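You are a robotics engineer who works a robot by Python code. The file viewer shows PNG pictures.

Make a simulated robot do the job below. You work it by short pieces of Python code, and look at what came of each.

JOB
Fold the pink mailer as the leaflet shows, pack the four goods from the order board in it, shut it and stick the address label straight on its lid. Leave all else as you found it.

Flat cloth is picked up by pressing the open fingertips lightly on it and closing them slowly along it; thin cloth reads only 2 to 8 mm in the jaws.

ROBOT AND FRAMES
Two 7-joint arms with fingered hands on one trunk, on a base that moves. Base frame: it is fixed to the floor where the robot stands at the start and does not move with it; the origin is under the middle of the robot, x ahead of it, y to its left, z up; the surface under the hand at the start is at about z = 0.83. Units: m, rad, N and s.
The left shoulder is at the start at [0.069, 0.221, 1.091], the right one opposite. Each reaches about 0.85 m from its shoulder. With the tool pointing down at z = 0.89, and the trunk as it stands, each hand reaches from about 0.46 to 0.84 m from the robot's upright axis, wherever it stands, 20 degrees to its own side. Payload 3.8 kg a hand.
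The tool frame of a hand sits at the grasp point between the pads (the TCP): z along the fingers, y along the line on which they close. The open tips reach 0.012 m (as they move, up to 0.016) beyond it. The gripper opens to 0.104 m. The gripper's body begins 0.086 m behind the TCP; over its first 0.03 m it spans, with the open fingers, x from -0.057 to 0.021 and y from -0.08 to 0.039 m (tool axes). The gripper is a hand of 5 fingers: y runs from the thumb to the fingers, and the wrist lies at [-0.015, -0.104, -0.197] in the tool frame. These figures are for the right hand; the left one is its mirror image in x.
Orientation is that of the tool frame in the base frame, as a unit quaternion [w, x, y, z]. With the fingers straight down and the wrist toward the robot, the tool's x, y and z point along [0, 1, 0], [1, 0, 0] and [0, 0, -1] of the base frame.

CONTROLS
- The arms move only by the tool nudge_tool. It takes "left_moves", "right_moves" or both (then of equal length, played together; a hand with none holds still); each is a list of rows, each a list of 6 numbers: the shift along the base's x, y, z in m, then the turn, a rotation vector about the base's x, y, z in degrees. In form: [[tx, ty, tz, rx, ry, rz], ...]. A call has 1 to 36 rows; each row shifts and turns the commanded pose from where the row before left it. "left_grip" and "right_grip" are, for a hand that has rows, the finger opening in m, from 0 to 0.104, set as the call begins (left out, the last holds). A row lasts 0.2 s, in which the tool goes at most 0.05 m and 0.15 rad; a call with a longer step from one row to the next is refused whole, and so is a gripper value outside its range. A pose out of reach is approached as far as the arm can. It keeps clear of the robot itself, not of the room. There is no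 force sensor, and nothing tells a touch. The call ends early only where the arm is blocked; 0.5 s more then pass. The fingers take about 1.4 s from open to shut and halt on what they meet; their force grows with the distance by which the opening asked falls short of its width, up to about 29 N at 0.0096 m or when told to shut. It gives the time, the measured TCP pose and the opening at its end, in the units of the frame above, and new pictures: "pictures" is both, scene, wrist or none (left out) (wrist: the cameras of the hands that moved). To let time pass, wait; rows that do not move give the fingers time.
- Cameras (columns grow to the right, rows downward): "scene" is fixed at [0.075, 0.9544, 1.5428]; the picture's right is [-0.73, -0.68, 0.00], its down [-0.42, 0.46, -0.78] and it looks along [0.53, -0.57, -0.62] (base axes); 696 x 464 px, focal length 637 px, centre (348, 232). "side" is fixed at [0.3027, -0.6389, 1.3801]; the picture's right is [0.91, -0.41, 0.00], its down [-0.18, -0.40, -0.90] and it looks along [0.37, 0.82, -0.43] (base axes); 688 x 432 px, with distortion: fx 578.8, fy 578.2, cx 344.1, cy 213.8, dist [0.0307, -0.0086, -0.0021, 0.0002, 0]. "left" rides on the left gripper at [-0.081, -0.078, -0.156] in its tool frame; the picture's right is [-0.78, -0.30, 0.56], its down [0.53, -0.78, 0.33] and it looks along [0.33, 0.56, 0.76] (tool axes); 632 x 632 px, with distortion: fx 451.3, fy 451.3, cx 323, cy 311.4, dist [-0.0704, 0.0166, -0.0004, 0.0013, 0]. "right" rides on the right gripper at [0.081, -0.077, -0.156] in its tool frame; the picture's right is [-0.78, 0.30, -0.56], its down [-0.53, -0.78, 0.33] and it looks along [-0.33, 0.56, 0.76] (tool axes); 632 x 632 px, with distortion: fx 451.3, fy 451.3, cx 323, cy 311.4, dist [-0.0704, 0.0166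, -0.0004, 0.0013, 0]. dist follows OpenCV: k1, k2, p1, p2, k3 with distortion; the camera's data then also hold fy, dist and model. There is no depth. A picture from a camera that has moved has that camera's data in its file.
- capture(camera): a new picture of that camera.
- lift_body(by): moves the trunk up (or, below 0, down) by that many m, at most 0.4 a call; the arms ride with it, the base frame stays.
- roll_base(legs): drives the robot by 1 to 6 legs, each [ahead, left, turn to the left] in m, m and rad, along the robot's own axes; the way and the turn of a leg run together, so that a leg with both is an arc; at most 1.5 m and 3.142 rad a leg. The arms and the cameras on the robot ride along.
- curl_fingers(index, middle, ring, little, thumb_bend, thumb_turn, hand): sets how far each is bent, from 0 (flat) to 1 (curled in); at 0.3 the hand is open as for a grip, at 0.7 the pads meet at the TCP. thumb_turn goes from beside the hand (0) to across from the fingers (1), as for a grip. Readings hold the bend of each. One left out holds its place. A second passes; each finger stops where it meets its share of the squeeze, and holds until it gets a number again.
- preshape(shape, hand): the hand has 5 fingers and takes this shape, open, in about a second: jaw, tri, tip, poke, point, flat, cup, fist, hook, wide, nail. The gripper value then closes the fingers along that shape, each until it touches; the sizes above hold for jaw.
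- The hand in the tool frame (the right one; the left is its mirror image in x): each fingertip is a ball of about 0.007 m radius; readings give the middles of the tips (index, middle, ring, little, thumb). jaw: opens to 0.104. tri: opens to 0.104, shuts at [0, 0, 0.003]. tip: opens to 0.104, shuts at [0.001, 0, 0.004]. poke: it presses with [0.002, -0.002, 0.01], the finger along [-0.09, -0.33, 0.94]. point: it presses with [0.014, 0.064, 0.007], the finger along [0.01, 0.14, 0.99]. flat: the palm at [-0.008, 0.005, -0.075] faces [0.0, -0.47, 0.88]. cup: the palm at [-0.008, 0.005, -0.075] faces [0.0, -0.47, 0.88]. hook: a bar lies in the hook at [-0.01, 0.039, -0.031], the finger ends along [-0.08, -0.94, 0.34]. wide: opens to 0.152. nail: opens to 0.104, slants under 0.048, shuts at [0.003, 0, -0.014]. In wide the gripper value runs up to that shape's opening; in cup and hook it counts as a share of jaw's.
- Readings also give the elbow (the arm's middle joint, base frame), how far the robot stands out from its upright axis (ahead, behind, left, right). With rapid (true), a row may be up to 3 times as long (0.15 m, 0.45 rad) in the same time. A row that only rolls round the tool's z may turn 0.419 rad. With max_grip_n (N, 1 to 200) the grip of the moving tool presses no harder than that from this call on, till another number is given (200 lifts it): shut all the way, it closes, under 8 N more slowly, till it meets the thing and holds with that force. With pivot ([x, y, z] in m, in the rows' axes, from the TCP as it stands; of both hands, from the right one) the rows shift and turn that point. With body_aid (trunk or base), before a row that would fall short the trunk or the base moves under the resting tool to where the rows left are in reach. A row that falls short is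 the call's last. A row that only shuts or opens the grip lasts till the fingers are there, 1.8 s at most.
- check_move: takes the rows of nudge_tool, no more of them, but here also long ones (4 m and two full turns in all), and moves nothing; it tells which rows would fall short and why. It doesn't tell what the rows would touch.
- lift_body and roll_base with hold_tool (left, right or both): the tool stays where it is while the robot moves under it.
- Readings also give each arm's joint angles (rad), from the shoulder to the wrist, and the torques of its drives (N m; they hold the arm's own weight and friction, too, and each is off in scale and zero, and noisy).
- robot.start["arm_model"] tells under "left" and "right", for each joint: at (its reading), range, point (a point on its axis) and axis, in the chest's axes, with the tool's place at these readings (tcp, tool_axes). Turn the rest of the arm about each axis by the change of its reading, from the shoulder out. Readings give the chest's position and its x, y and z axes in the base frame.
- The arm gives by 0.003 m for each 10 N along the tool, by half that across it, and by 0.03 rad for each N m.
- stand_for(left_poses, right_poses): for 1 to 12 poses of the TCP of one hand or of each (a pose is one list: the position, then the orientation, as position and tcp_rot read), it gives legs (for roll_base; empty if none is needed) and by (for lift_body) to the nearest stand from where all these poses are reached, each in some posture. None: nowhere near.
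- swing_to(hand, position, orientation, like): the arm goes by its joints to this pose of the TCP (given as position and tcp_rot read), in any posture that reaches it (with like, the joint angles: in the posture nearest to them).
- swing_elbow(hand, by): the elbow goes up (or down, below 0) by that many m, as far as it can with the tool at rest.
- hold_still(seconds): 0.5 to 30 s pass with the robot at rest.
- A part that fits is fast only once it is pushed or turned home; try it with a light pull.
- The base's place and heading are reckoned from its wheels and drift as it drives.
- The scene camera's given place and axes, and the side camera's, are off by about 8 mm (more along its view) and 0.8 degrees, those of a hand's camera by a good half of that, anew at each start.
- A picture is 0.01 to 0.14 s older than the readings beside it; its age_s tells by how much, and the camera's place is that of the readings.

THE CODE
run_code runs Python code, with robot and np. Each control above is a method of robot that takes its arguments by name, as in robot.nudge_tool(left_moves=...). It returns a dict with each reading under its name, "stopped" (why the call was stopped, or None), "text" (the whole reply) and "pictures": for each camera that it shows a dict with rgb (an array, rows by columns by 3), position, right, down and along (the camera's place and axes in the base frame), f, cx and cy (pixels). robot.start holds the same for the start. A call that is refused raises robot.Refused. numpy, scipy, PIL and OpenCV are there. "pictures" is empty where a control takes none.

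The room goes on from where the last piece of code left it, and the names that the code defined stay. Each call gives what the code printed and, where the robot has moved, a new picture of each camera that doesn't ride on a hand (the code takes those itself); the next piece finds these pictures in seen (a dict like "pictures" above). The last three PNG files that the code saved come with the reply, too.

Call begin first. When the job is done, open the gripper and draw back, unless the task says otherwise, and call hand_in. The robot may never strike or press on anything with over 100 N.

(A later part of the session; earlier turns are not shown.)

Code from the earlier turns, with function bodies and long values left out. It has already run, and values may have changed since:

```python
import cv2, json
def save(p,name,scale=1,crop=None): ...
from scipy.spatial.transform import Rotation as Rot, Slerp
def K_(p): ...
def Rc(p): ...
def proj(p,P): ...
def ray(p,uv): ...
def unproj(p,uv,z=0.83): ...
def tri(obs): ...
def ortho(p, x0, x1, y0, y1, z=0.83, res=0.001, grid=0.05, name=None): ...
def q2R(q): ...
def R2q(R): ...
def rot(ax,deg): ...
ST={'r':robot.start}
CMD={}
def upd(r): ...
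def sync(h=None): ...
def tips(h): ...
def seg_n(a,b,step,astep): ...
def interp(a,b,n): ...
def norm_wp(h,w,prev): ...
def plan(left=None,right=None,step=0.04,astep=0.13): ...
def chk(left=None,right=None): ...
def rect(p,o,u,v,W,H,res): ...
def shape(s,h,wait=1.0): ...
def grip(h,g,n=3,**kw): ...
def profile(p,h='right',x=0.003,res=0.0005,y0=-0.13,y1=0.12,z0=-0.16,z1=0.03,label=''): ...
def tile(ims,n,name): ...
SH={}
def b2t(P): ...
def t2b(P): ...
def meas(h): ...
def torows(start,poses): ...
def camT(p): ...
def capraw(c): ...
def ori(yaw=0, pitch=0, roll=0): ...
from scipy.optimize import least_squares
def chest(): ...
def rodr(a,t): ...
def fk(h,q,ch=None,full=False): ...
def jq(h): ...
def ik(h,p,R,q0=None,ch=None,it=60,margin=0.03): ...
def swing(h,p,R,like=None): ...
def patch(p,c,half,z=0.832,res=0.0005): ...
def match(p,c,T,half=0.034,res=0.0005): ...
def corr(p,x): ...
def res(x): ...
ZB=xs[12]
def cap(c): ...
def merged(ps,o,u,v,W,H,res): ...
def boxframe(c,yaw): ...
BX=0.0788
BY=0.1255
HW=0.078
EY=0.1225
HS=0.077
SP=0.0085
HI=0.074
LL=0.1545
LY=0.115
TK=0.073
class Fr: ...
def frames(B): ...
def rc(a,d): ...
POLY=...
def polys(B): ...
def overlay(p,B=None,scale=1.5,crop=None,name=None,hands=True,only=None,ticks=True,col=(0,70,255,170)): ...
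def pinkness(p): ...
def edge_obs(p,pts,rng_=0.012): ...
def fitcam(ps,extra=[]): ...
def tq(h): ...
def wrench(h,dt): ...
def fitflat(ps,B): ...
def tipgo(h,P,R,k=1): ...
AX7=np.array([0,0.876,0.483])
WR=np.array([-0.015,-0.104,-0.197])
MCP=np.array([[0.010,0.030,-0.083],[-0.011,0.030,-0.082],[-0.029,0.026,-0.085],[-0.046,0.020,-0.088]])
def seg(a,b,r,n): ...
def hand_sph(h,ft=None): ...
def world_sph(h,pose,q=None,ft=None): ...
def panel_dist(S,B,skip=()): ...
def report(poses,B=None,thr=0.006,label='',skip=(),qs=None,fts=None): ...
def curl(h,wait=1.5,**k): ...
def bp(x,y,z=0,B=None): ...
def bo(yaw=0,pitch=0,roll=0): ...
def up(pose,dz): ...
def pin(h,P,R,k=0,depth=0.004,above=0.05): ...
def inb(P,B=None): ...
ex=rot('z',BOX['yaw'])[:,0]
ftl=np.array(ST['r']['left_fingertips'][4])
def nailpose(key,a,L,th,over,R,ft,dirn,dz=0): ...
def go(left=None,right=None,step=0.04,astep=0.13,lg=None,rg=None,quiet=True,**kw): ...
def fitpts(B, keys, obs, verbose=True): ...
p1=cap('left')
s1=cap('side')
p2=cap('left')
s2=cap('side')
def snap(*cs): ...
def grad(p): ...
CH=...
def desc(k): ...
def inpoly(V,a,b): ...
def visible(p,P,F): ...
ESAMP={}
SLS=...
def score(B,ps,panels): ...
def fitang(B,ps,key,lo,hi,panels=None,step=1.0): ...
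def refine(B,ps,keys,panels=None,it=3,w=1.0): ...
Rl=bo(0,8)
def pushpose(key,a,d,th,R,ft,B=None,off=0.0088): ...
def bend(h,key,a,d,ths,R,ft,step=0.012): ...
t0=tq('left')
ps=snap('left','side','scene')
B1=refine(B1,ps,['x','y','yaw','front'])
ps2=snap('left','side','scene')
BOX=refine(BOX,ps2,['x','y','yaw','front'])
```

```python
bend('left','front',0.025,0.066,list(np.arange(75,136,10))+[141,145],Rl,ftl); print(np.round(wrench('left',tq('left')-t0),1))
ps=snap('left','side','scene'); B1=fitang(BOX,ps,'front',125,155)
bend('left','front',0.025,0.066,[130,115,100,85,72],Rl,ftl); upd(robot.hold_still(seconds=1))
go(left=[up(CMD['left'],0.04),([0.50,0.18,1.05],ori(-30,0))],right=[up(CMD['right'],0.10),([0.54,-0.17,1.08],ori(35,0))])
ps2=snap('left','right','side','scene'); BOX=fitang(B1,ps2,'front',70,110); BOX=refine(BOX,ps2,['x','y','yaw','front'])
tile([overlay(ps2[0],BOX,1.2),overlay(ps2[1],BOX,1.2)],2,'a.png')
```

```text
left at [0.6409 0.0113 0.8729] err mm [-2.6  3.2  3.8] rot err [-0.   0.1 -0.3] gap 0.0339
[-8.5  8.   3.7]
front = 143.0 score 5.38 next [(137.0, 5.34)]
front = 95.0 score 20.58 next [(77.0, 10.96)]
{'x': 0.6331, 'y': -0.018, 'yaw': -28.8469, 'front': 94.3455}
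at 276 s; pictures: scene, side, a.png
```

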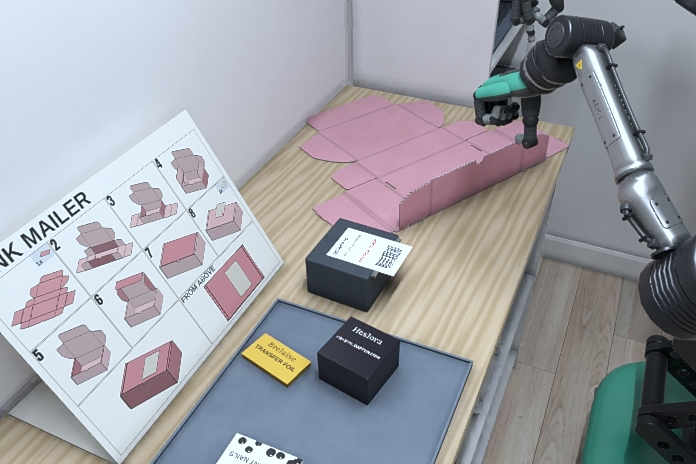

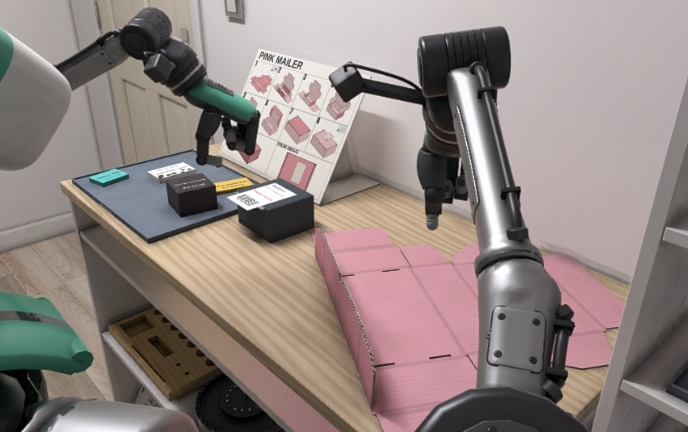

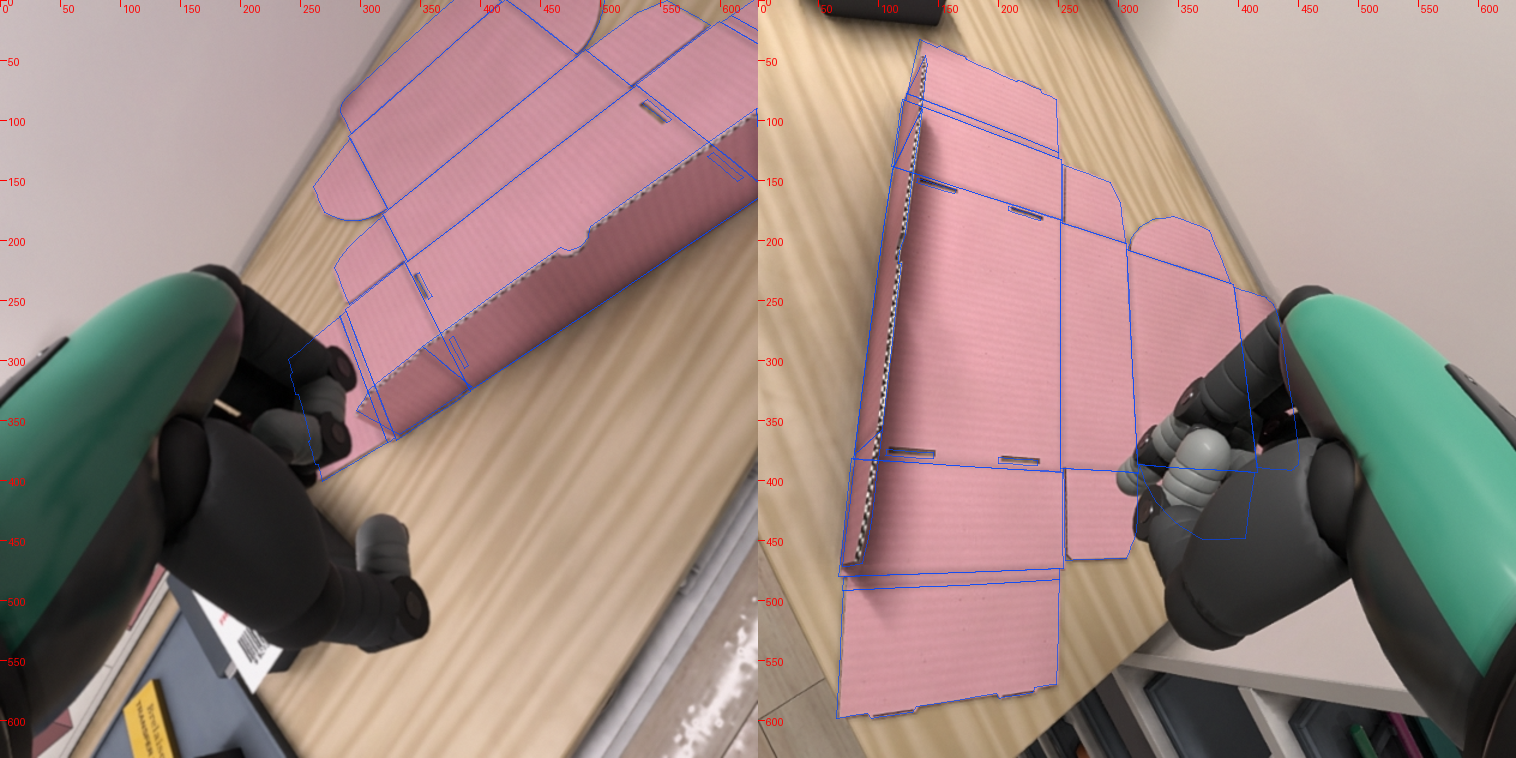

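```python
AXF=np.array([0,0.602,0.799])
import inspect
def hand_sph(h,ft=None):
    ft=np.array(ST['r'][h+'_fingertips'] if ft is None else ft,float).copy(); m=np.array([-1,1,1]) if h=='left' else np.ones(3); ft*=m
    S=[];N=[]
    def add(l,n): S.extend(l);N.extend([n]*len(l))
    add([np.r_[WR,0.052]],'wrist'); add(seg(WR+AXF*0.035,WR+AXF*0.065,0.036,2),'flange')
    for x in(0.008,-0.016,-0.042): add(seg(np.array([x*0.75-0.004,-0.035,-0.115]),np.array([x,0.022,-0.085]),0.016,4),'palm')
    cam=np.array([0.081,-0.077,-0.156]); add([np.r_[cam-0.012*np.array([-.33,.56,.76]),0.024]],'cam'); add(seg(cam+[-0.01,-0.01,-0.015],WR+AXF*0.04,0.010,4),'cam')
    for k,nm in enumerate(['index','middle','ring','little']):
        a=MCP[k];t=ft[k];d=np.linalg.norm(t-a);l1=[0.045,0.049,0.046,0.038][k]; tot=[0.092,0.099,0.094,0.077][k]
        l2=(tot-l1)*(0.80+0.2*min(1,d/tot)**2); u=(t-a)/d; w=np.array([0,u[2],-u[1]]); w/=np.linalg.norm(w)
        c=np.clip((l1*l1+d*d-l2*l2)/(2*l1*d),-1,1); pip=a+l1*(c*u+np.sqrt(1-c*c)*w)
        v=(t-pip);w2=np.array([0,v[2],-v[1]]);w2/=np.linalg.norm(w2); dip=pip+v*0.56+w2*0.5*np.sqrt(max(0,(tot-l1)**2-v@v))
        add(seg(a,pip,0.009,5)+seg(pip,dip,0.008,4)[1:]+seg(dip,t,0.0072,4)[1:-1],nm); add([np.r_[t,0.007]],nm+'tip')
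    a=np.array([0.006,-0.026,-0.098]);t=ft[4];d=np.linalg.norm(t-a);u=(t-a)/d;w=-AX7+u*(AX7@u);w/=np.linalg.norm(w);l1=0.046;l2=0.057*(0.72+0.28*min(1,d/0.103)**3)
    c=np.clip((l1*l1+d*d-l2*l2)/(2*l1*d),-1,1); mp=a+l1*(c*u+np.sqrt(1-c*c)*w); v=t-mp; w2=-AX7+v*(AX7@v)/(v@v); w2/=np.linalg.norm(w2); ip=mp+v*0.64+w2*0.48*np.sqrt(max(0,0.057**2-v@v))
    add(seg(a,a+(mp-a)*0.7,0.015,4)+seg(mp,ip,0.0095,4)+seg(ip,t,0.0075,4)[1:-1],'thumb'); add([np.r_[t,0.007]],'thumbtip')
    S=np.array(S); S[:,:3]*=m; return S,N
MIR=np.array([-1,1,1])
shape('jaw','left',0.5); grip('left',0.05,6); shape('flat','right',1.5)
FLAT=np.array(ST['r']['right_fingertips']); FLATT=FLAT.copy(); FLATT[4]=[0.1071,-0.0445,-0.0886]
Bs=dict(BOX); BOX.update(x=0.515,y=0.0,yaw=-32)
print(chk(left=[(bp(-0.078,0.03,0.045),bo(0,0))]))
def padpose(th,r=0.092,y=-0.09,yaw=95,pitch=20,ft=FLAT,off=0.0088):
    R=bo(yaw,pitch); f=frames(dict(BOX,back=th))['back']; return (f.P(y,r,-off)-R@ft[0],R)
print(chk(right=[padpose(11),padpose(90),padpose(140)]))
PINP=tipgo('left',bp(0.01,-0.05,0.005),bo(-30,15),0); POKE=SH[('poke',None)]
PINP=(bp(0.01,-0.05,0.005)-bo(-30,15)@(POKE[0]*MIR),bo(-30,15))
for th in[12,20,30,45,60,90,110,125]:
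    report({'right':padpose(th),'left':PINP},dict(BOX,back=th),label=str(th),fts={'right':FLAT if th<25 else FLATT,'left':POKE*MIR})
BOX.update(Bs)
```

```text
every row is in reach
left fingertips at the last pose, as now bent (base frame): [[0.52, 0.048, 0.877], [0.524, 0.064, 0.877], [0.529, 0.081, 0.881], [0.534, 0.094, 0.893], [0.458, 0.069, 0.878]]
every row is in reach
right fingertips at the last pose, as now bent (base frame): [[0.552, -0.077, 0.902], [0.575, -0.068, 0.906], [0.595, -0.08, 0.907], [0.614, -0.108, 0.911], [0.517, -0.116, 0.915]]
12 R/lid:index -6,indextip 2,middle -7,middletip 1,ring -7,ringtip 4,little 1 | R/ebr:thumb 3,thumbtip 2 | R/wr:palm -1,index 3,middle 2,ring -6,little -7 | R/table:indextip 6 | L/base:index 5,indextip -2 | L/table:indextip 0 | L-R 122 (middle,thumbtip)
20 R/lid:index -7,indextip 2,middle -8,middletip 4,ring -1 | R/ebr:thumb 5,thumbtip 5 | R/wr:palm -10,index 2,middle -2,ring -8,little -8 | L/base:index 5,indextip -2 | L/table:indextip 0 | L-R 118 (middle,thumbtip)
30 R/lid:index -7,indextip 2,middle -8 | R/wr:palm -10,index 0,middle -6,ring -8,little -2 | L/base:index 5,indextip -2 | L/table:indextip 0 | L-R 115 (middle,indextip)
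45 R/lid:index -7,indextip 2,middle -1 | R/wr:palm -10,index -3,middle -7,ring 5 | L/base:index 5,indextip -2 | L/table:indextip 0 | L-R 102 (middle,indextip)
60 R/lid:index -7,indextip 2 | R/wr:palm -12,index -7,middle 6 | L/base:index 5,indextip -2 | L/table:indextip 0 | L-R 88 (middle,indextip)
90 R/lid:index 2,indextip 2 | R/wr:palm 3,index 3 | L/base:index 5,indextip -2 | L/table:indextip 0 | L-R 57 (middle,indextip)
110 R/lid:index 4,indextip 2 | L/base:index 5,indextip -2 | L/lid:palm -2,little 4 | L/table:indextip 0 | L-R 36 (middle,indextip)
125 R/lid:index 5,indextip 2 | L/base:index 5,indextip -2 | L/back:middle -7,ring -7,little -7 | L/lid:palm -14,index -8,middle -8,ring -7,little -6 | L/table:indextip 0 | L-R 22 (index,indextip)
at 282 s; pictures: scene, side
```

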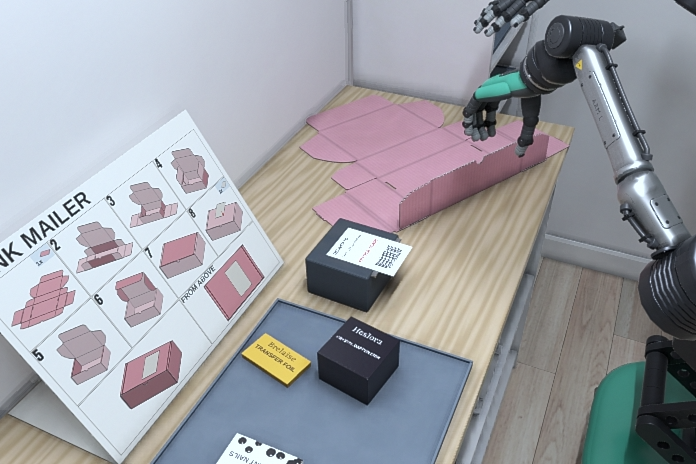

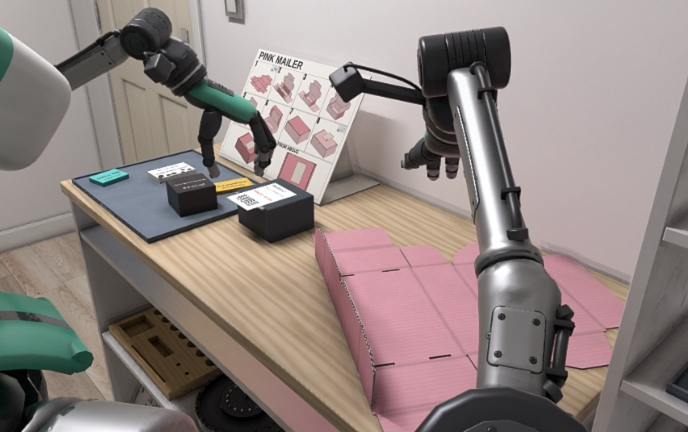

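```python
f=frames(BOX)['front']; G=(f.P(0.035,0.042,-0.001),bo(0,0))
report({'left':G},BOX)
go(left=[up(G,0.10),up(G,0.06)]); go(left=[G],step=0.015)
grip('left',0.0,6,max_grip_n=20); print(ST['r']['left_finger_gap'],np.array(ST['r']['left_fingertips']))
def carry(h,B0,B1,pose0):
    R=rot('z',B1['yaw']-B0['yaw']); c0=np.array([B0['x'],B0['y'],B0['z']]); c1=np.array([B1['x'],B1['y'],B1['z']]); return (c1+R@(pose0[0]-c0),R@pose0[1])
B1=dict(BOX,x=0.52,y=0.0,yaw=-32)
go(left=[up(carry('left',BOX,B1,G),0.002)],step=0.012)
ps=snap('left','right','side','scene'); BOX=refine(B1,ps,['x','y','yaw','front'],w=2)
tile([overlay(ps[0],BOX,1.2),overlay(ps[1],BOX,1.2)],2,'a.png')
```

```text
0.0 [[-0.0121  0.0036  0.0031]
 [ 0.0103  0.0047  0.0033]
 [ 0.0265  0.0044  0.    ]
 [ 0.0419  0.0031 -0.0115]
 [-0.0018 -0.0081  0.0035]]
{'x': 0.5366, 'y': 0.0083, 'yaw': -25.3455, 'front': 85.2364}
at 290 s; pictures: scene, side, a.png
```

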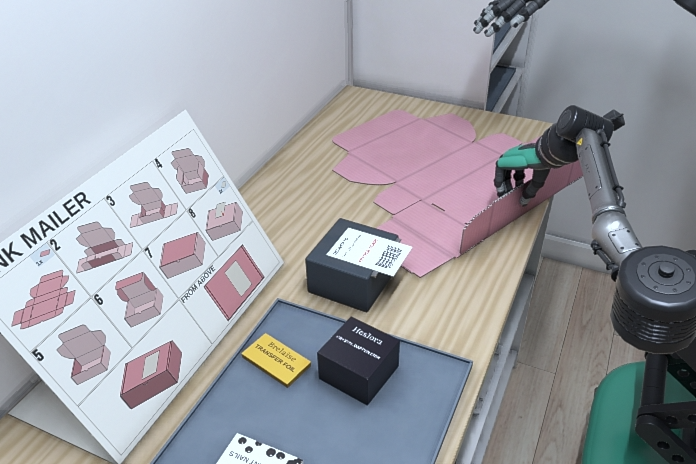

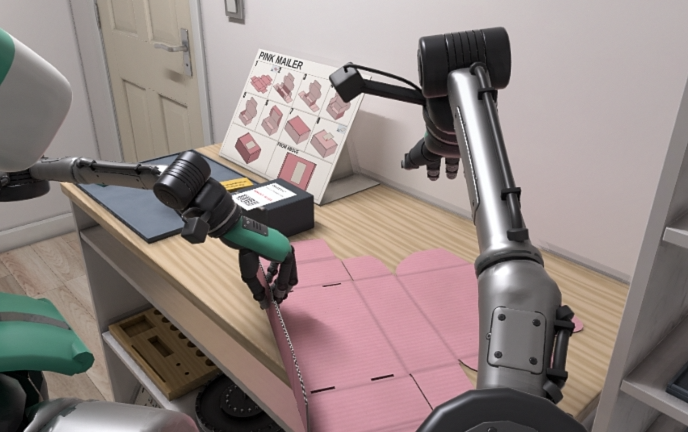

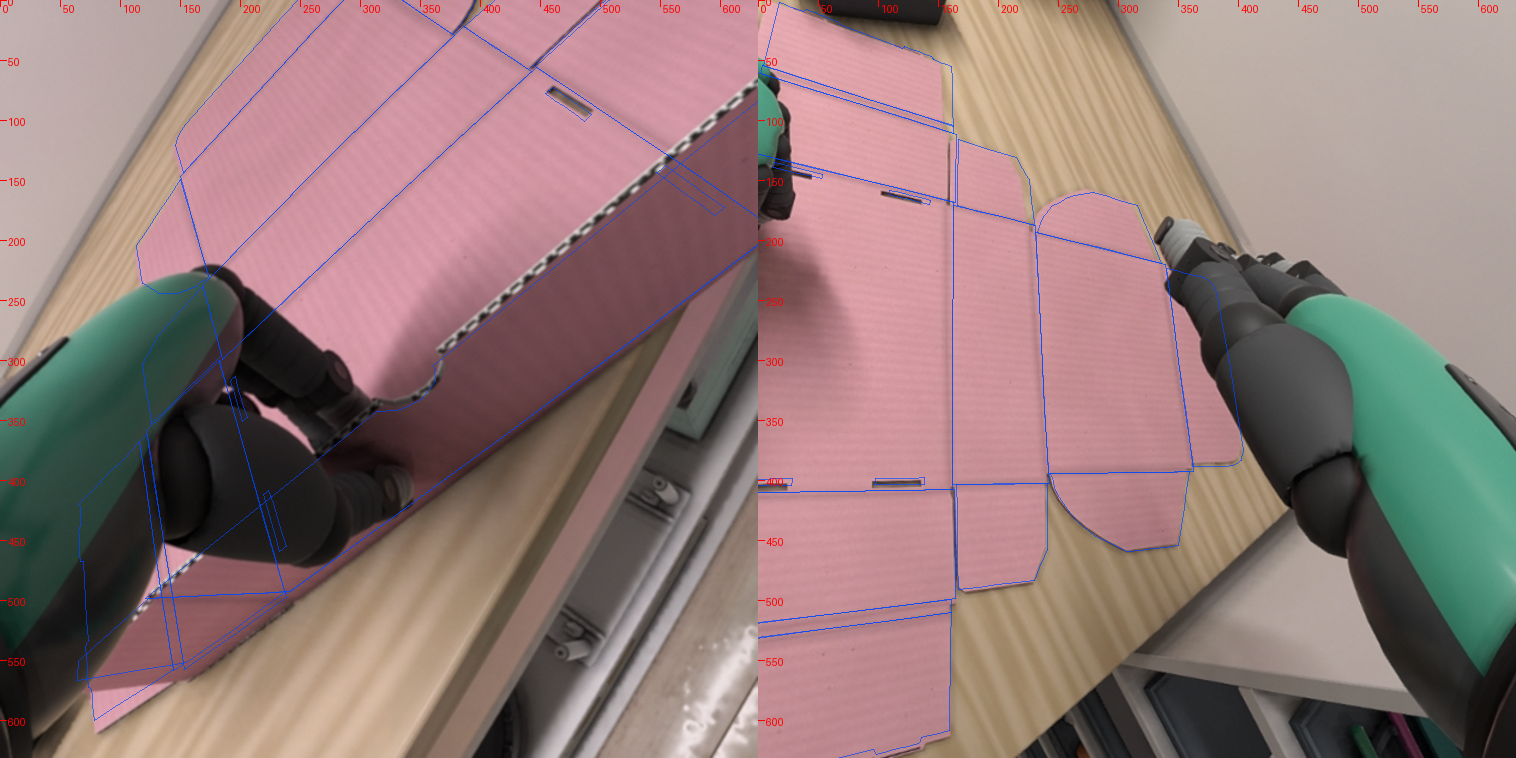

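```python
BOX=refine(dict(BOX,front=92),ps,['x','y','yaw','front'],w=1.5)
B1=dict(BOX,x=0.512,y=-0.002,yaw=-30)
go(left=[carry('left',BOX,B1,CMD['left'])],step=0.01,astep=0.04)
ps=snap('left','right','side','scene'); BOX=refine(B1,ps,['x','y','yaw','front'],w=1.5)
G=CMD['left']
def about(pose,P,axis,deg):
    R=rot(axis,deg); return (P+R@(pose[0]-P),R@pose[1])
ey=rot('z',BOX['yaw'])[:,1]; ex=rot('z',BOX['yaw'])[:,0]
LIFT=[about(G,bp(0.384,0,0),ey,a) for a in np.linspace(4,17,4)]; print(LIFT[-1][0])
def padpose(th,r=0.085,y=-0.09,yaw=95,pitch=27,roll=0,ft=FLAT,off=0.0088):
    R=bo(yaw,pitch,roll); f=frames(dict(BOX,back=th))['back']; return (f.P(y,r,-off)-R@ft[0],R)
for y in(-0.225,-0.16): report({'right':padpose(17,y=y)},None,thr=0.03)
for th in[17,22,30,45,60,90]:
    report({'right':padpose(th)},dict(BOX,back=th),label=str(th),fts={'right':FLAT if th<25 else FLATT})
print(chk(right=[up(padpose(17,y=-0.225),0.1),padpose(17,y=-0.225),padpose(17)]))
go(left=LIFT,step=0.015)
overlay(cap('right'),None,1.3,None,'a.png')
```

```text
{'x': 0.5328, 'y': 0.0089, 'yaw': -24.1455, 'front': 87.95}
{'x': 0.5199, 'y': 0.0068, 'yaw': -25.0091, 'front': 90.8136}
[0.4893 0.0511 1.0127]
 R/table:index 16,indextip 12,middle 21,middletip 18,ring 20,ringtip 19,little 20,littletip 19,thumb 18,thumbtip 19 | R/shelf:palm 14,ring 14,little -7,littletip 2
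 R/table:palm 29,index 16,indextip 12,middle 21,middletip 18,ring 20,ringtip 19,little 20,littletip 19,thumb 17,thumbtip 19 | R/shelf:flange 28,palm -9,middle 29,ring 11,little -7
17 R/back:index 3,indextip 4 | R/lid:index -7,indextip 2,middle -8,middletip 1,ring 1 | R/ebr:thumb -4,thumbtip -1 | R/wr:palm -15,index -1,middle -4,ring -9,little -8 | R/shelf:wrist 2,flange -2,palm -5
22 R/back:index 3,indextip 4 | R/lid:index -7,indextip 2,middle -8,middletip 3,ring 5 | R/ebr:thumb -3,thumbtip 1 | R/wr:palm -9,index -2,middle -6,ring -9,little -2 | R/shelf:wrist 4,flange -0,palm -4
30 R/back:index 4,indextip 4 | R/lid:index -6,indextip 2,middle -5,middletip 6 | R/wr:palm -9,index -3,middle -9,ring -1 | R/shelf:flange 4,palm -1
45 R/back:index 5,indextip 4 | R/lid:index -8,indextip 2,middle 3 | R/wr:palm -0,index -6,middle 0
60 R/back:index 6,indextip 4 | R/lid:index -6,indextip 2 | R/wr:palm -1,index -9
90 R/back:indextip 4 | R/lid:index 2,indextip 2 | R/wr:index 3
every row is in reach
right fingertips at the last pose, as now bent (base frame): [[0.713, -0.088, 0.852], [0.734, -0.077, 0.858], [0.756, -0.086, 0.858], [0.778, -0.112, 0.859], [0.683, -0.132, 0.86]]
at 294 s; pictures: scene, side, a.png
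```

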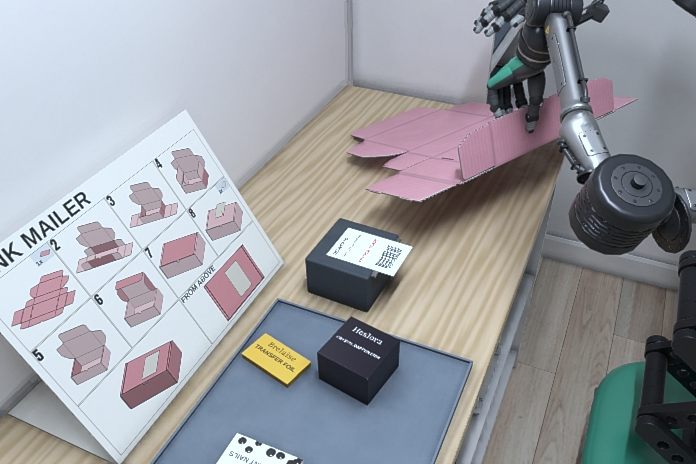

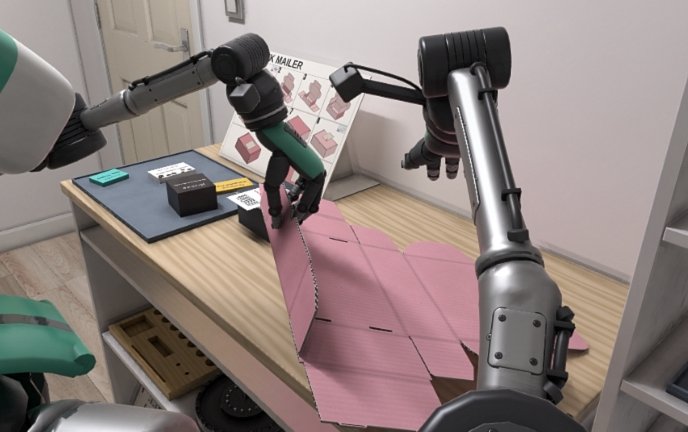

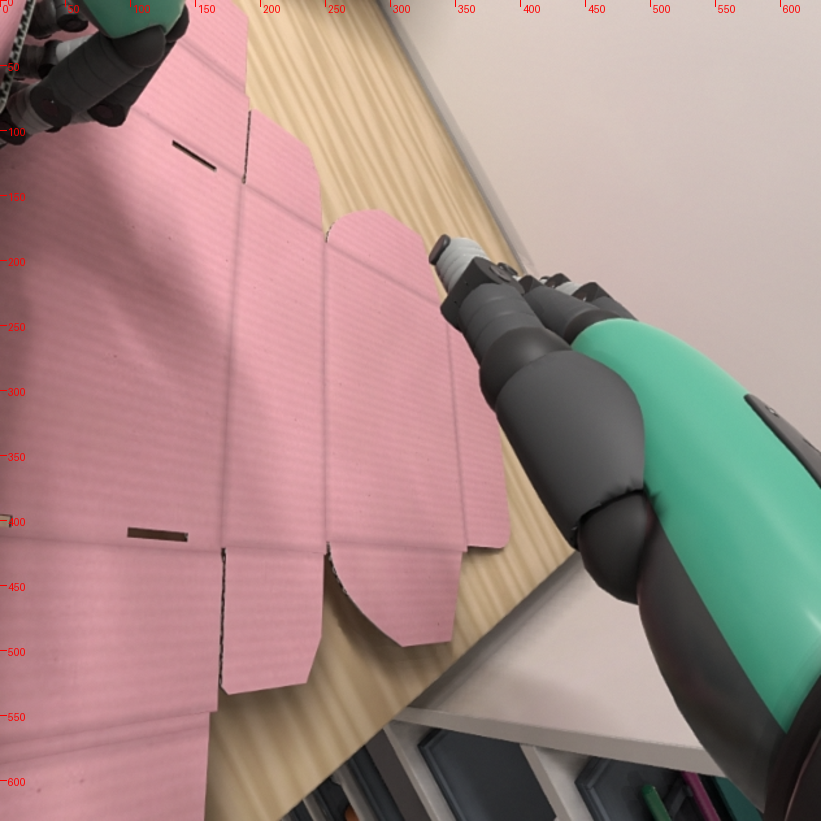

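```python
P=CMD['left']; P2=about(P,P[0],[0,0,1],-8); P2=(P2[0]+[-0.035,0.008,0],P2[1])
go(left=[P2],step=0.008,astep=0.03)
def frames(B):
    R=rot('z',B['yaw'])@rot('y',B.get('tilt',0))@rot('x',B.get('roll',0));ex,ey,ez=R.T;c=np.array([B['x'],B['y'],B['z']]);F={}
    F['base']=Fr(c,ey,ex,ez)
    F['front']=Fr(c-BX*ex,ey,-ex,ez).fold(B['front']); F['back']=Fr(c+BX*ex,ey,ex,ez).fold(B['back'])
    F['lid']=F['back'].nxt(HW).fold(B['lid']); F['tuck']=F['lid'].nxt(LL).fold(B['tuck'])
    for k,s in(('l',1),('r',-1)):
        for w,e in(('front','ef'),('back','eb')):
            f=F[w]; F[e+k]=Fr(f.P(s*EY,0),f.d,s*f.a,f.n).fold(B[e+k])
        F['s'+k]=Fr(c+s*BY*ey,ex,s*ey,ez).fold(B['s'+k]); F['p'+k]=F['s'+k].nxt(HS).fold(B['p'+k]); F['i'+k]=F['p'+k].nxt(SP).fold(B['i'+k])
        f=F['lid']; F['w'+k]=Fr(f.P(s*LY,0),f.d,s*f.a,f.n).fold(B['w'+k])
    return F
ps=snap('left','right','side','scene')
tile([overlay(ps[0],None,1.2),overlay(ps[1],None,1.2)],2,'a.png'); overlay(ps[3],None,3,(320,60,660,260),'b.png')
```

```text
at 296 s; pictures: scene, side, a.png, b.png
```

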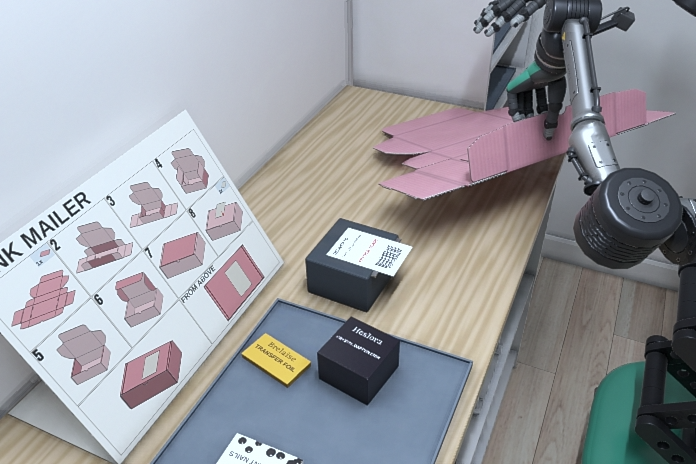

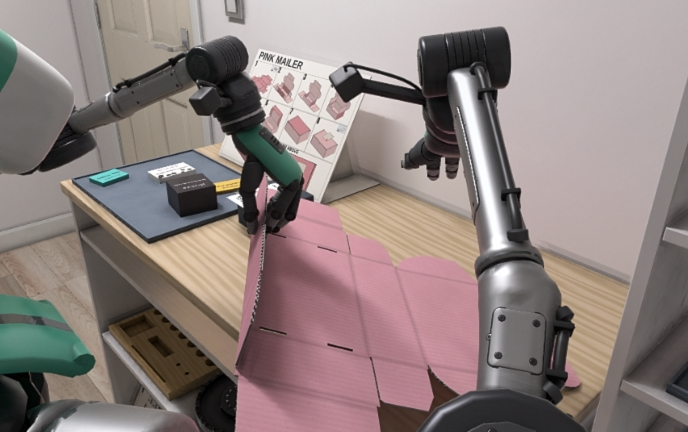

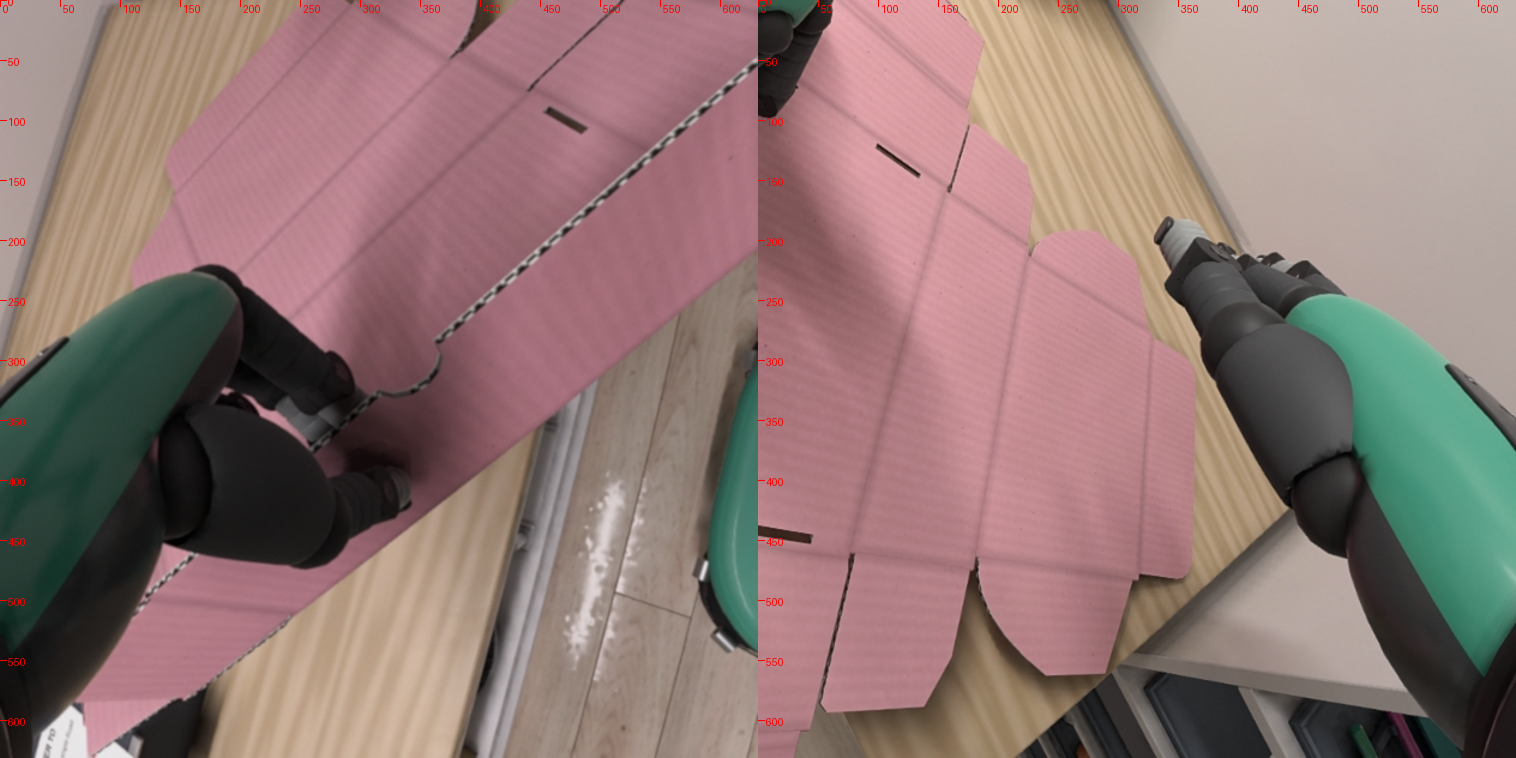

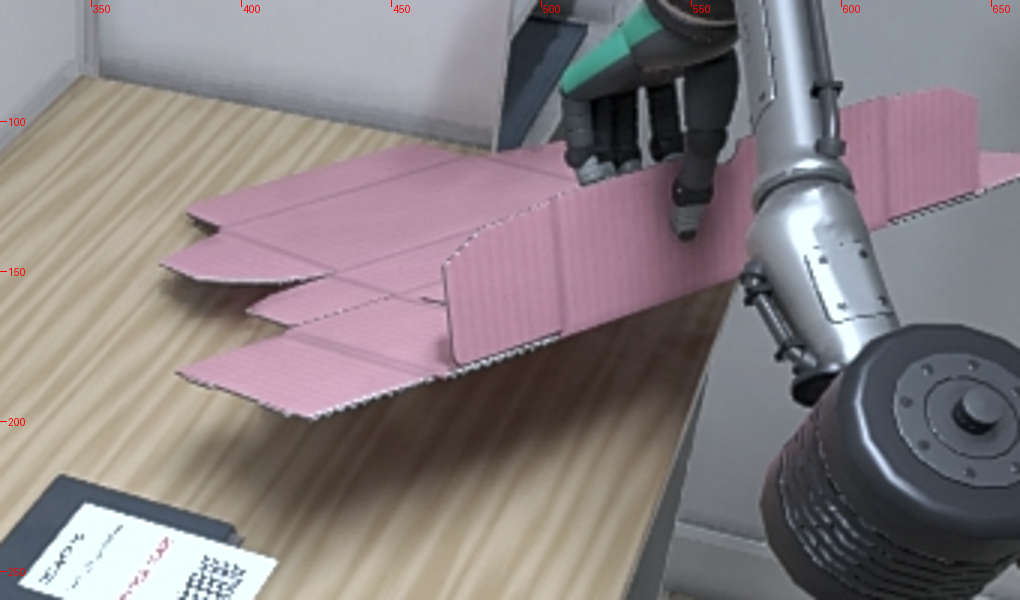

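```python
pl,pr,psd,psc=ps
obs=[(pr,'base',(0.1193,0.0417),((898-758)/1.2,160/1.2)),(pr,'back',(EY,0),((949-758)/1.2,192/1.2)),(pr,'back',(-EY,0),((852-758)/1.2,554/1.2)),(pr,'lid',(LY,0),((1031-758)/1.2,257/1.2)),(pr,'lid',(-LY,0),((977-758)/1.2,558/1.2)),
(pr,'wr',(0.125,0.068),((1106-758)/1.2,674/1.2)),(pr,'tuck',(-0.11,0),((1139-758)/1.2,575/1.2)),(pr,'tuck',(0.11,0),((1153-758)/1.2,338/1.2)),(pr,'ebr',(0.003,0.074),((824-758)/1.2,712/1.2)),
(pl,'base',(-0.1193,0.0417),(566/1.2,120/1.2)),(pl,'front',(-0.011,HW),(437/1.2,343/1.2)),(pl,'back',(-EY,0),(529/1.2,91/1.2)),
(psc,'wl',(0.125,0.068),(320+160/3,60+264/3)),(psc,'il',(0.0735,HI),(320+177/3,60+373/3)),(psc,'il',(-0.0735,HI),(320+308/3,60+416/3)),(psc,'efl',(0.003,0.074),(320+455/3,60+366/3))]
BL=fitpts(dict(BOX,z=0.94,tilt=18,roll=0),['x','y','z','yaw','tilt','roll','front','back','lid'],obs)
F=frames(BL)
for k,ad in[('ebr',(0.04,0.074)),('ebr',(0.073,0.05)),('lid',(-LY,0)),('wr',(0.069,0.068)),('wr',(0.125,0.068)),('tuck',(-0.1,TK)),('tuck',(0.1,TK)),('ir',(0.0735,HI)),('ir',(-0.0735,HI)),('il',(-0.0735,HI)),('il',(0.0735,HI))]: print(k,ad,F[k].P(*ad))
far=F['tuck'].P(0,TK); ex=rot('z',BL['yaw'])[:,0]; c=far-ex*0.384
BOX.update(x=c[0],y=c[1],yaw=BL['yaw']); print(BOX['x'],BOX['y'],BOX['yaw'])
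for y in(-0.225,-0.18,-0.14,-0.09): report({'right':padpose(17,y=y),'left':meas('left')},BL,thr=0.015)
overlay(pr,BL,1.2,None,'a.png')
```

```text
{'x': 0.4812, 'y': -0.0034, 'z': 0.9457, 'yaw': -36.8934, 'tilt': 20.187, 'roll': -0.2879, 'front': 88.5438, 'back': 2.4127, 'lid': 1.7913} res [ 2.   2.4 -1.1  0.3  0.3 -1.  -1.3 -0.9  0.4 -0.4  0.8 -0.7 -0.3 -0.8 -1.   0.  -2.6 -0.1  0.2 -1.7  0.4 -0.3  0.5 -0.3 -1.6 -0.8 -1.3 -1.1 -0.4  0.5 -1.6
  0.1]
ebr (0.04, 0.074) [ 0.4531 -0.228   0.9072]
ebr (0.073, 0.05) [ 0.4926 -0.2276  0.897 ]
lid (-0.115, 0) [ 0.5309 -0.1844  0.8952]
wr (0.069, 0.068) [ 0.5432 -0.2787  0.8766]
wr (0.125, 0.068) [ 0.5863 -0.311   0.8611]
tuck (-0.1, 0.073) [ 0.7148 -0.3036  0.8325]
tuck (0.1, 0.073) [ 0.8346 -0.1435  0.8316]
ir (0.0735, 0.074) [ 0.3657 -0.273   0.9217]
ir (-0.0735, 0.074) [ 0.2553 -0.1902  0.9724]
il (-0.0735, 0.074) [0.5967 0.2663 0.9697]
il (0.0735, 0.074) [0.7071 0.1835 0.919 ]
0.4676142241287663 0.006961701492898598 -36.893441666542124
 R/table:indextip 12 | L/front:index 1,indextip -1,middle 5,middletip -1,ring 5,ringtip -0,little 3,littletip 2,thumb 2,thumbtip 0 | L-R 340 (index,middletip)
 R/wr:littletip 15 | R/table:indextip 12 | L/front:index 1,indextip -1,middle 5,middletip -1,ring 5,ringtip -0,little 3,littletip 2,thumb 2,thumbtip 0 | L-R 311 (middle,middletip)
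 R/ebr:index 14 | R/wr:middle 10,ring 6,little 2,littletip 11 | R/table:indextip 12 | L/front:index 1,indextip -1,middle 5,middletip -1,ring 5,ringtip -0,little 3,littletip 2,thumb 2,thumbtip 0 | L-R 287 (middle,middletip)
 R/back:index 12 | R/lid:index 15,middle 7,ring 9,little 7,littletip 10 | R/ebr:palm 8,index 11 | R/wr:palm -15,index 9,middle 1,ring -5,little -8,littletip 13 | R/table:indextip 12 | L/front:index 1,indextip -1,middle 5,middletip -1,ring 5,ringtip -0,little 3,littletip 2,thumb 2,thumbtip 0 | L-R 260 (middle,index)
at 296 s; pictures: a.png
```

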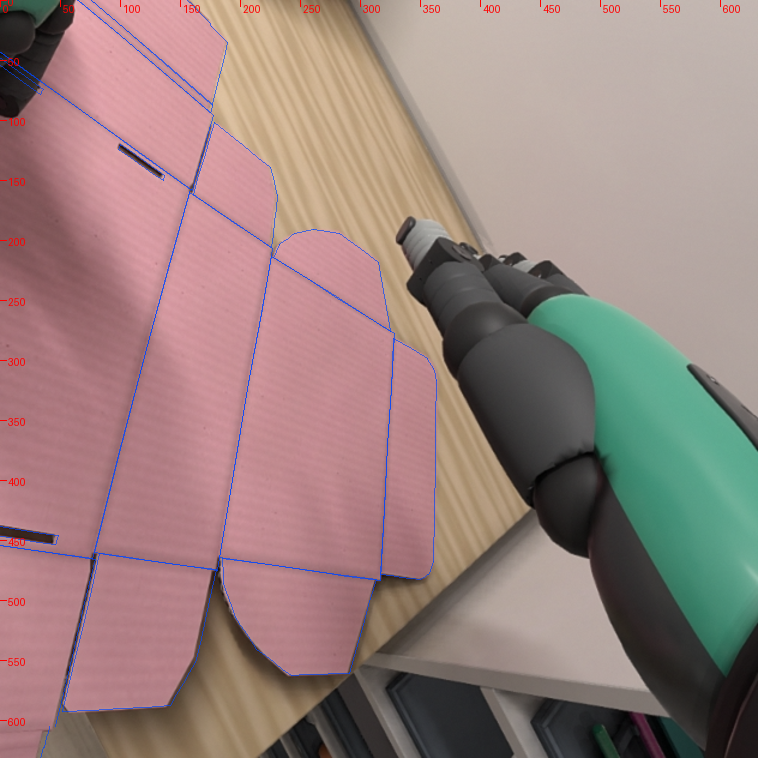

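```python
def chkpath(h,wps,B,thr=0.01,other=True,step=0.04,fts=None,skip=()):
    P=plan(**{h:wps},step=step,astep=0.25)[h]; qs={h:jq(h)}; o='left' if h=='right' else 'right'
    for i,pose in enumerate(P):
        report({h:pose},B,thr=thr,label='%d %s'%(i,np.round(pose[0],3)),qs=qs,fts=fts,skip=skip)
A0=padpose(13,r=0.075,y=-0.235); A1=padpose(13,r=0.075,y=-0.09)
wps=[up(A0,0.22),A0]
chkpath('right',wps,BL,thr=0.02,step=0.06)
print(chk(right=wps+[A1]))
```

```text
0 [ 0.51  -0.213  1.061] 
1 [ 0.48  -0.256  1.042] 
2 [ 0.45  -0.299  1.023] 
3 [ 0.42  -0.341  1.004] 
4 [ 0.42  -0.341  0.949] 
5 [ 0.42  -0.341  0.894] 
6 [ 0.42  -0.341  0.839] 
7 [ 0.42  -0.341  0.784] R/table:index 8,indextip 3,middle 13,middletip 10,ring 12,ringtip 10,little 15,littletip 12
every row is in reach
right fingertips at the last pose, as now bent (base frame): [[0.63, -0.129, 0.844], [0.653, -0.123, 0.85], [0.672, -0.137, 0.85], [0.689, -0.166, 0.851], [0.591, -0.167, 0.852]]
at 296 s; pictures: scene, side
```

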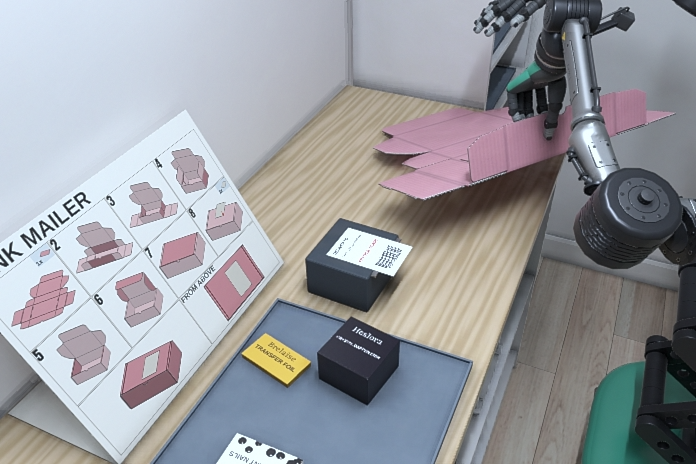

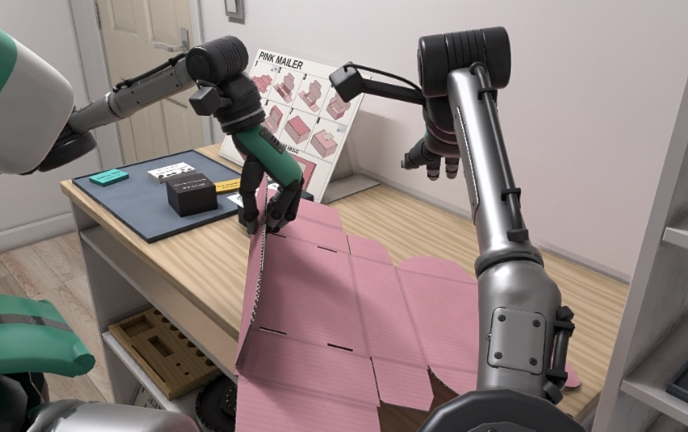

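```python
go(right=[up(A0,0.22),up(A0,0.03)]); go(right=[up(A0,0.003)],step=0.015)
print(tips('right')); p0=cap('right')
go(right=[up(padpose(13,r=0.075,y=-0.15),0.003)],step=0.015)
p1=cap('right'); tile([overlay(p0,BL,1.2),overlay(p1,BL,1.2)],2,'a.png')
report({'right':up(A1,0.003)},BL,thr=0.01)
```

```text
[[ 0.4498 -0.2716  0.8473]
 [ 0.4732 -0.2722  0.8533]
 [ 0.4878 -0.2919  0.8539]
 [ 0.4948 -0.3246  0.8541]
 [ 0.4015 -0.294   0.8561]]
 R/ebr:palm 10 | R/wr:palm -7,middle 9,ring 3,little -3 | R/table:indextip 6
at 302 s; pictures: scene, side, a.png
```

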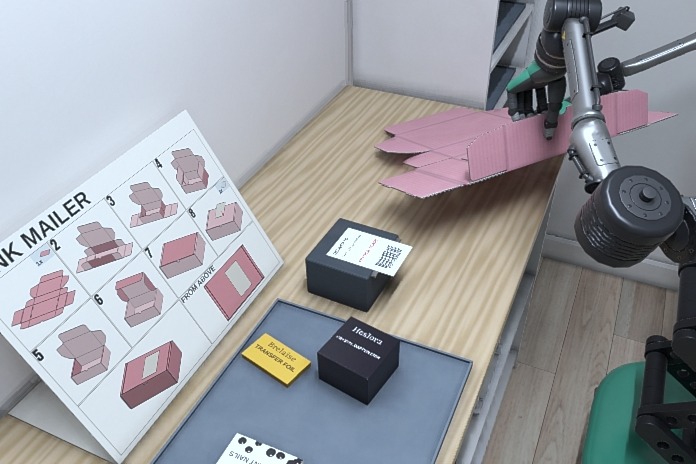

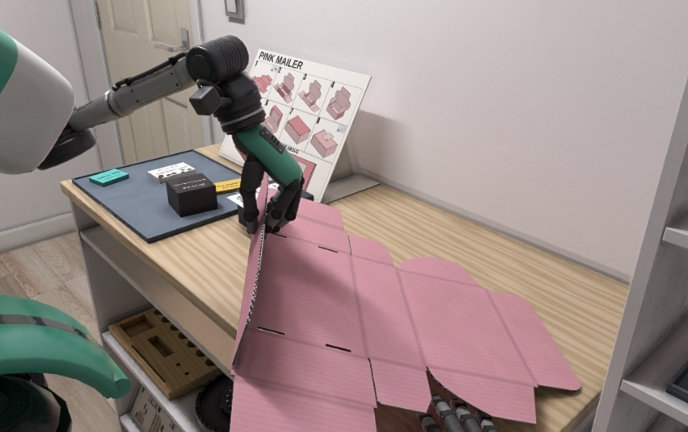

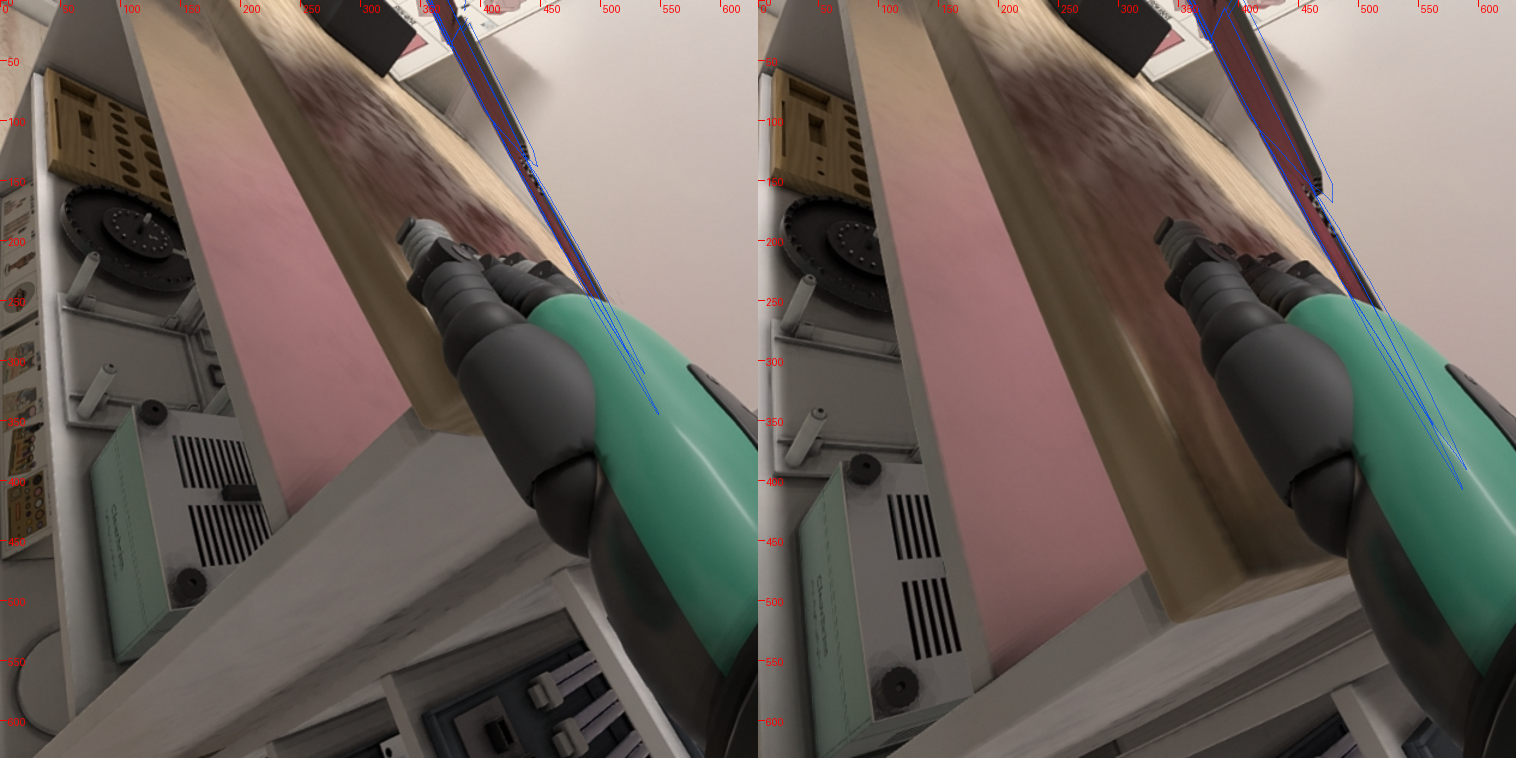

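```python
A1=up(padpose(13,r=0.082,y=-0.09,yaw=97),0.001)
for t in(14,10,6,3): 
    Bt=dict(BOX,z=ZB+0.384*np.sin(np.radians(t))*0.75,tilt=t); report({'right':A1},Bt,thr=0.02,label=str(t))
go(right=[A1],step=0.012)
P=CMD['left']; 
Gf=(bp(-0.079,0.033,0.044),bo(-9,0)); print(P[0],Gf[0],np.degrees(Rot.from_matrix(Gf[1]@P[1].T).as_rotvec()))
mid=interp(P,Gf,10)[5]
go(left=[mid],step=0.012)
overlay(cap('right'),None,1.2,None,'a.png')
```

```text
14 R/back:index 4,indextip 16,thumb 19,thumbtip 15 | R/lid:index -7,indextip 11,middle -6,middletip 1,ring -7,ringtip -6,little -1,littletip -2 | R/ebr:palm 12,index 6,thumb 2,thumbtip 9 | R/wr:palm 2,index -6,middle -0,ring -1,little 1,littletip 6,thumb 18,thumbtip 18 | R/table:index 10,indextip 6,middle 15,middletip 12,ring 14,ringtip 13,little 14,littletip 13,thumb 11,thumbtip 14
10 R/back:index 0,indextip 6,middle 19,middletip 18,thumb 15,thumbtip 10 | R/lid:index -6,indextip 4,middle -5,middletip -6,ring -2,ringtip -3,little 2,littletip 1 | R/ebr:palm 13,index 6,thumb -7,thumbtip 0 | R/wr:palm 8,index -1,middle 6,ring 3,little 4,littletip 7,thumb 18,thumbtip 18 | R/table:index 10,indextip 6,middle 15,middletip 12,ring 14,ringtip 13,little 14,littletip 13,thumb 11,thumbtip 14
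6 R/back:index -2,indextip -1,middle 18,middletip 17,thumb 15,thumbtip 9 | R/lid:index -5,indextip -5,middle 2,middletip -1,ring 3,ringtip 2,little 6,littletip 5 | R/ebr:palm 18,index 11,thumb -4,thumbtip -4 | R/wr:palm 13,index 7,indextip 18,middle 13,ring 8,little 7,littletip 10,thumb 20,thumbtip 20 | R/table:index 10,indextip 6,middle 15,middletip 12,ring 14,ringtip 13,little 14,littletip 13,thumb 11,thumbtip 14
3 R/back:index 3,indextip -1,middle 20,middletip 18,thumb 17,thumbtip 12 | R/lid:index 2,indextip -3,middle 7,middletip 4,ring 8,ringtip 6,little 9,littletip 8 | R/ebr:index 16,thumb 3,thumbtip 4 | R/wr:palm 18,index 12,indextip 18,middle 18,ring 13,little 10,littletip 12 | R/table:index 10,indextip 6,middle 15,middletip 12,ring 14,ringtip 13,little 14,littletip 13,thumb 11,thumbtip 14
[0.4543 0.0591 1.0127] [0.4242 0.0808 0.8792] [ -9.266  -14.2528  -0.0386]
at 305 s; pictures: scene, side, a.png
```

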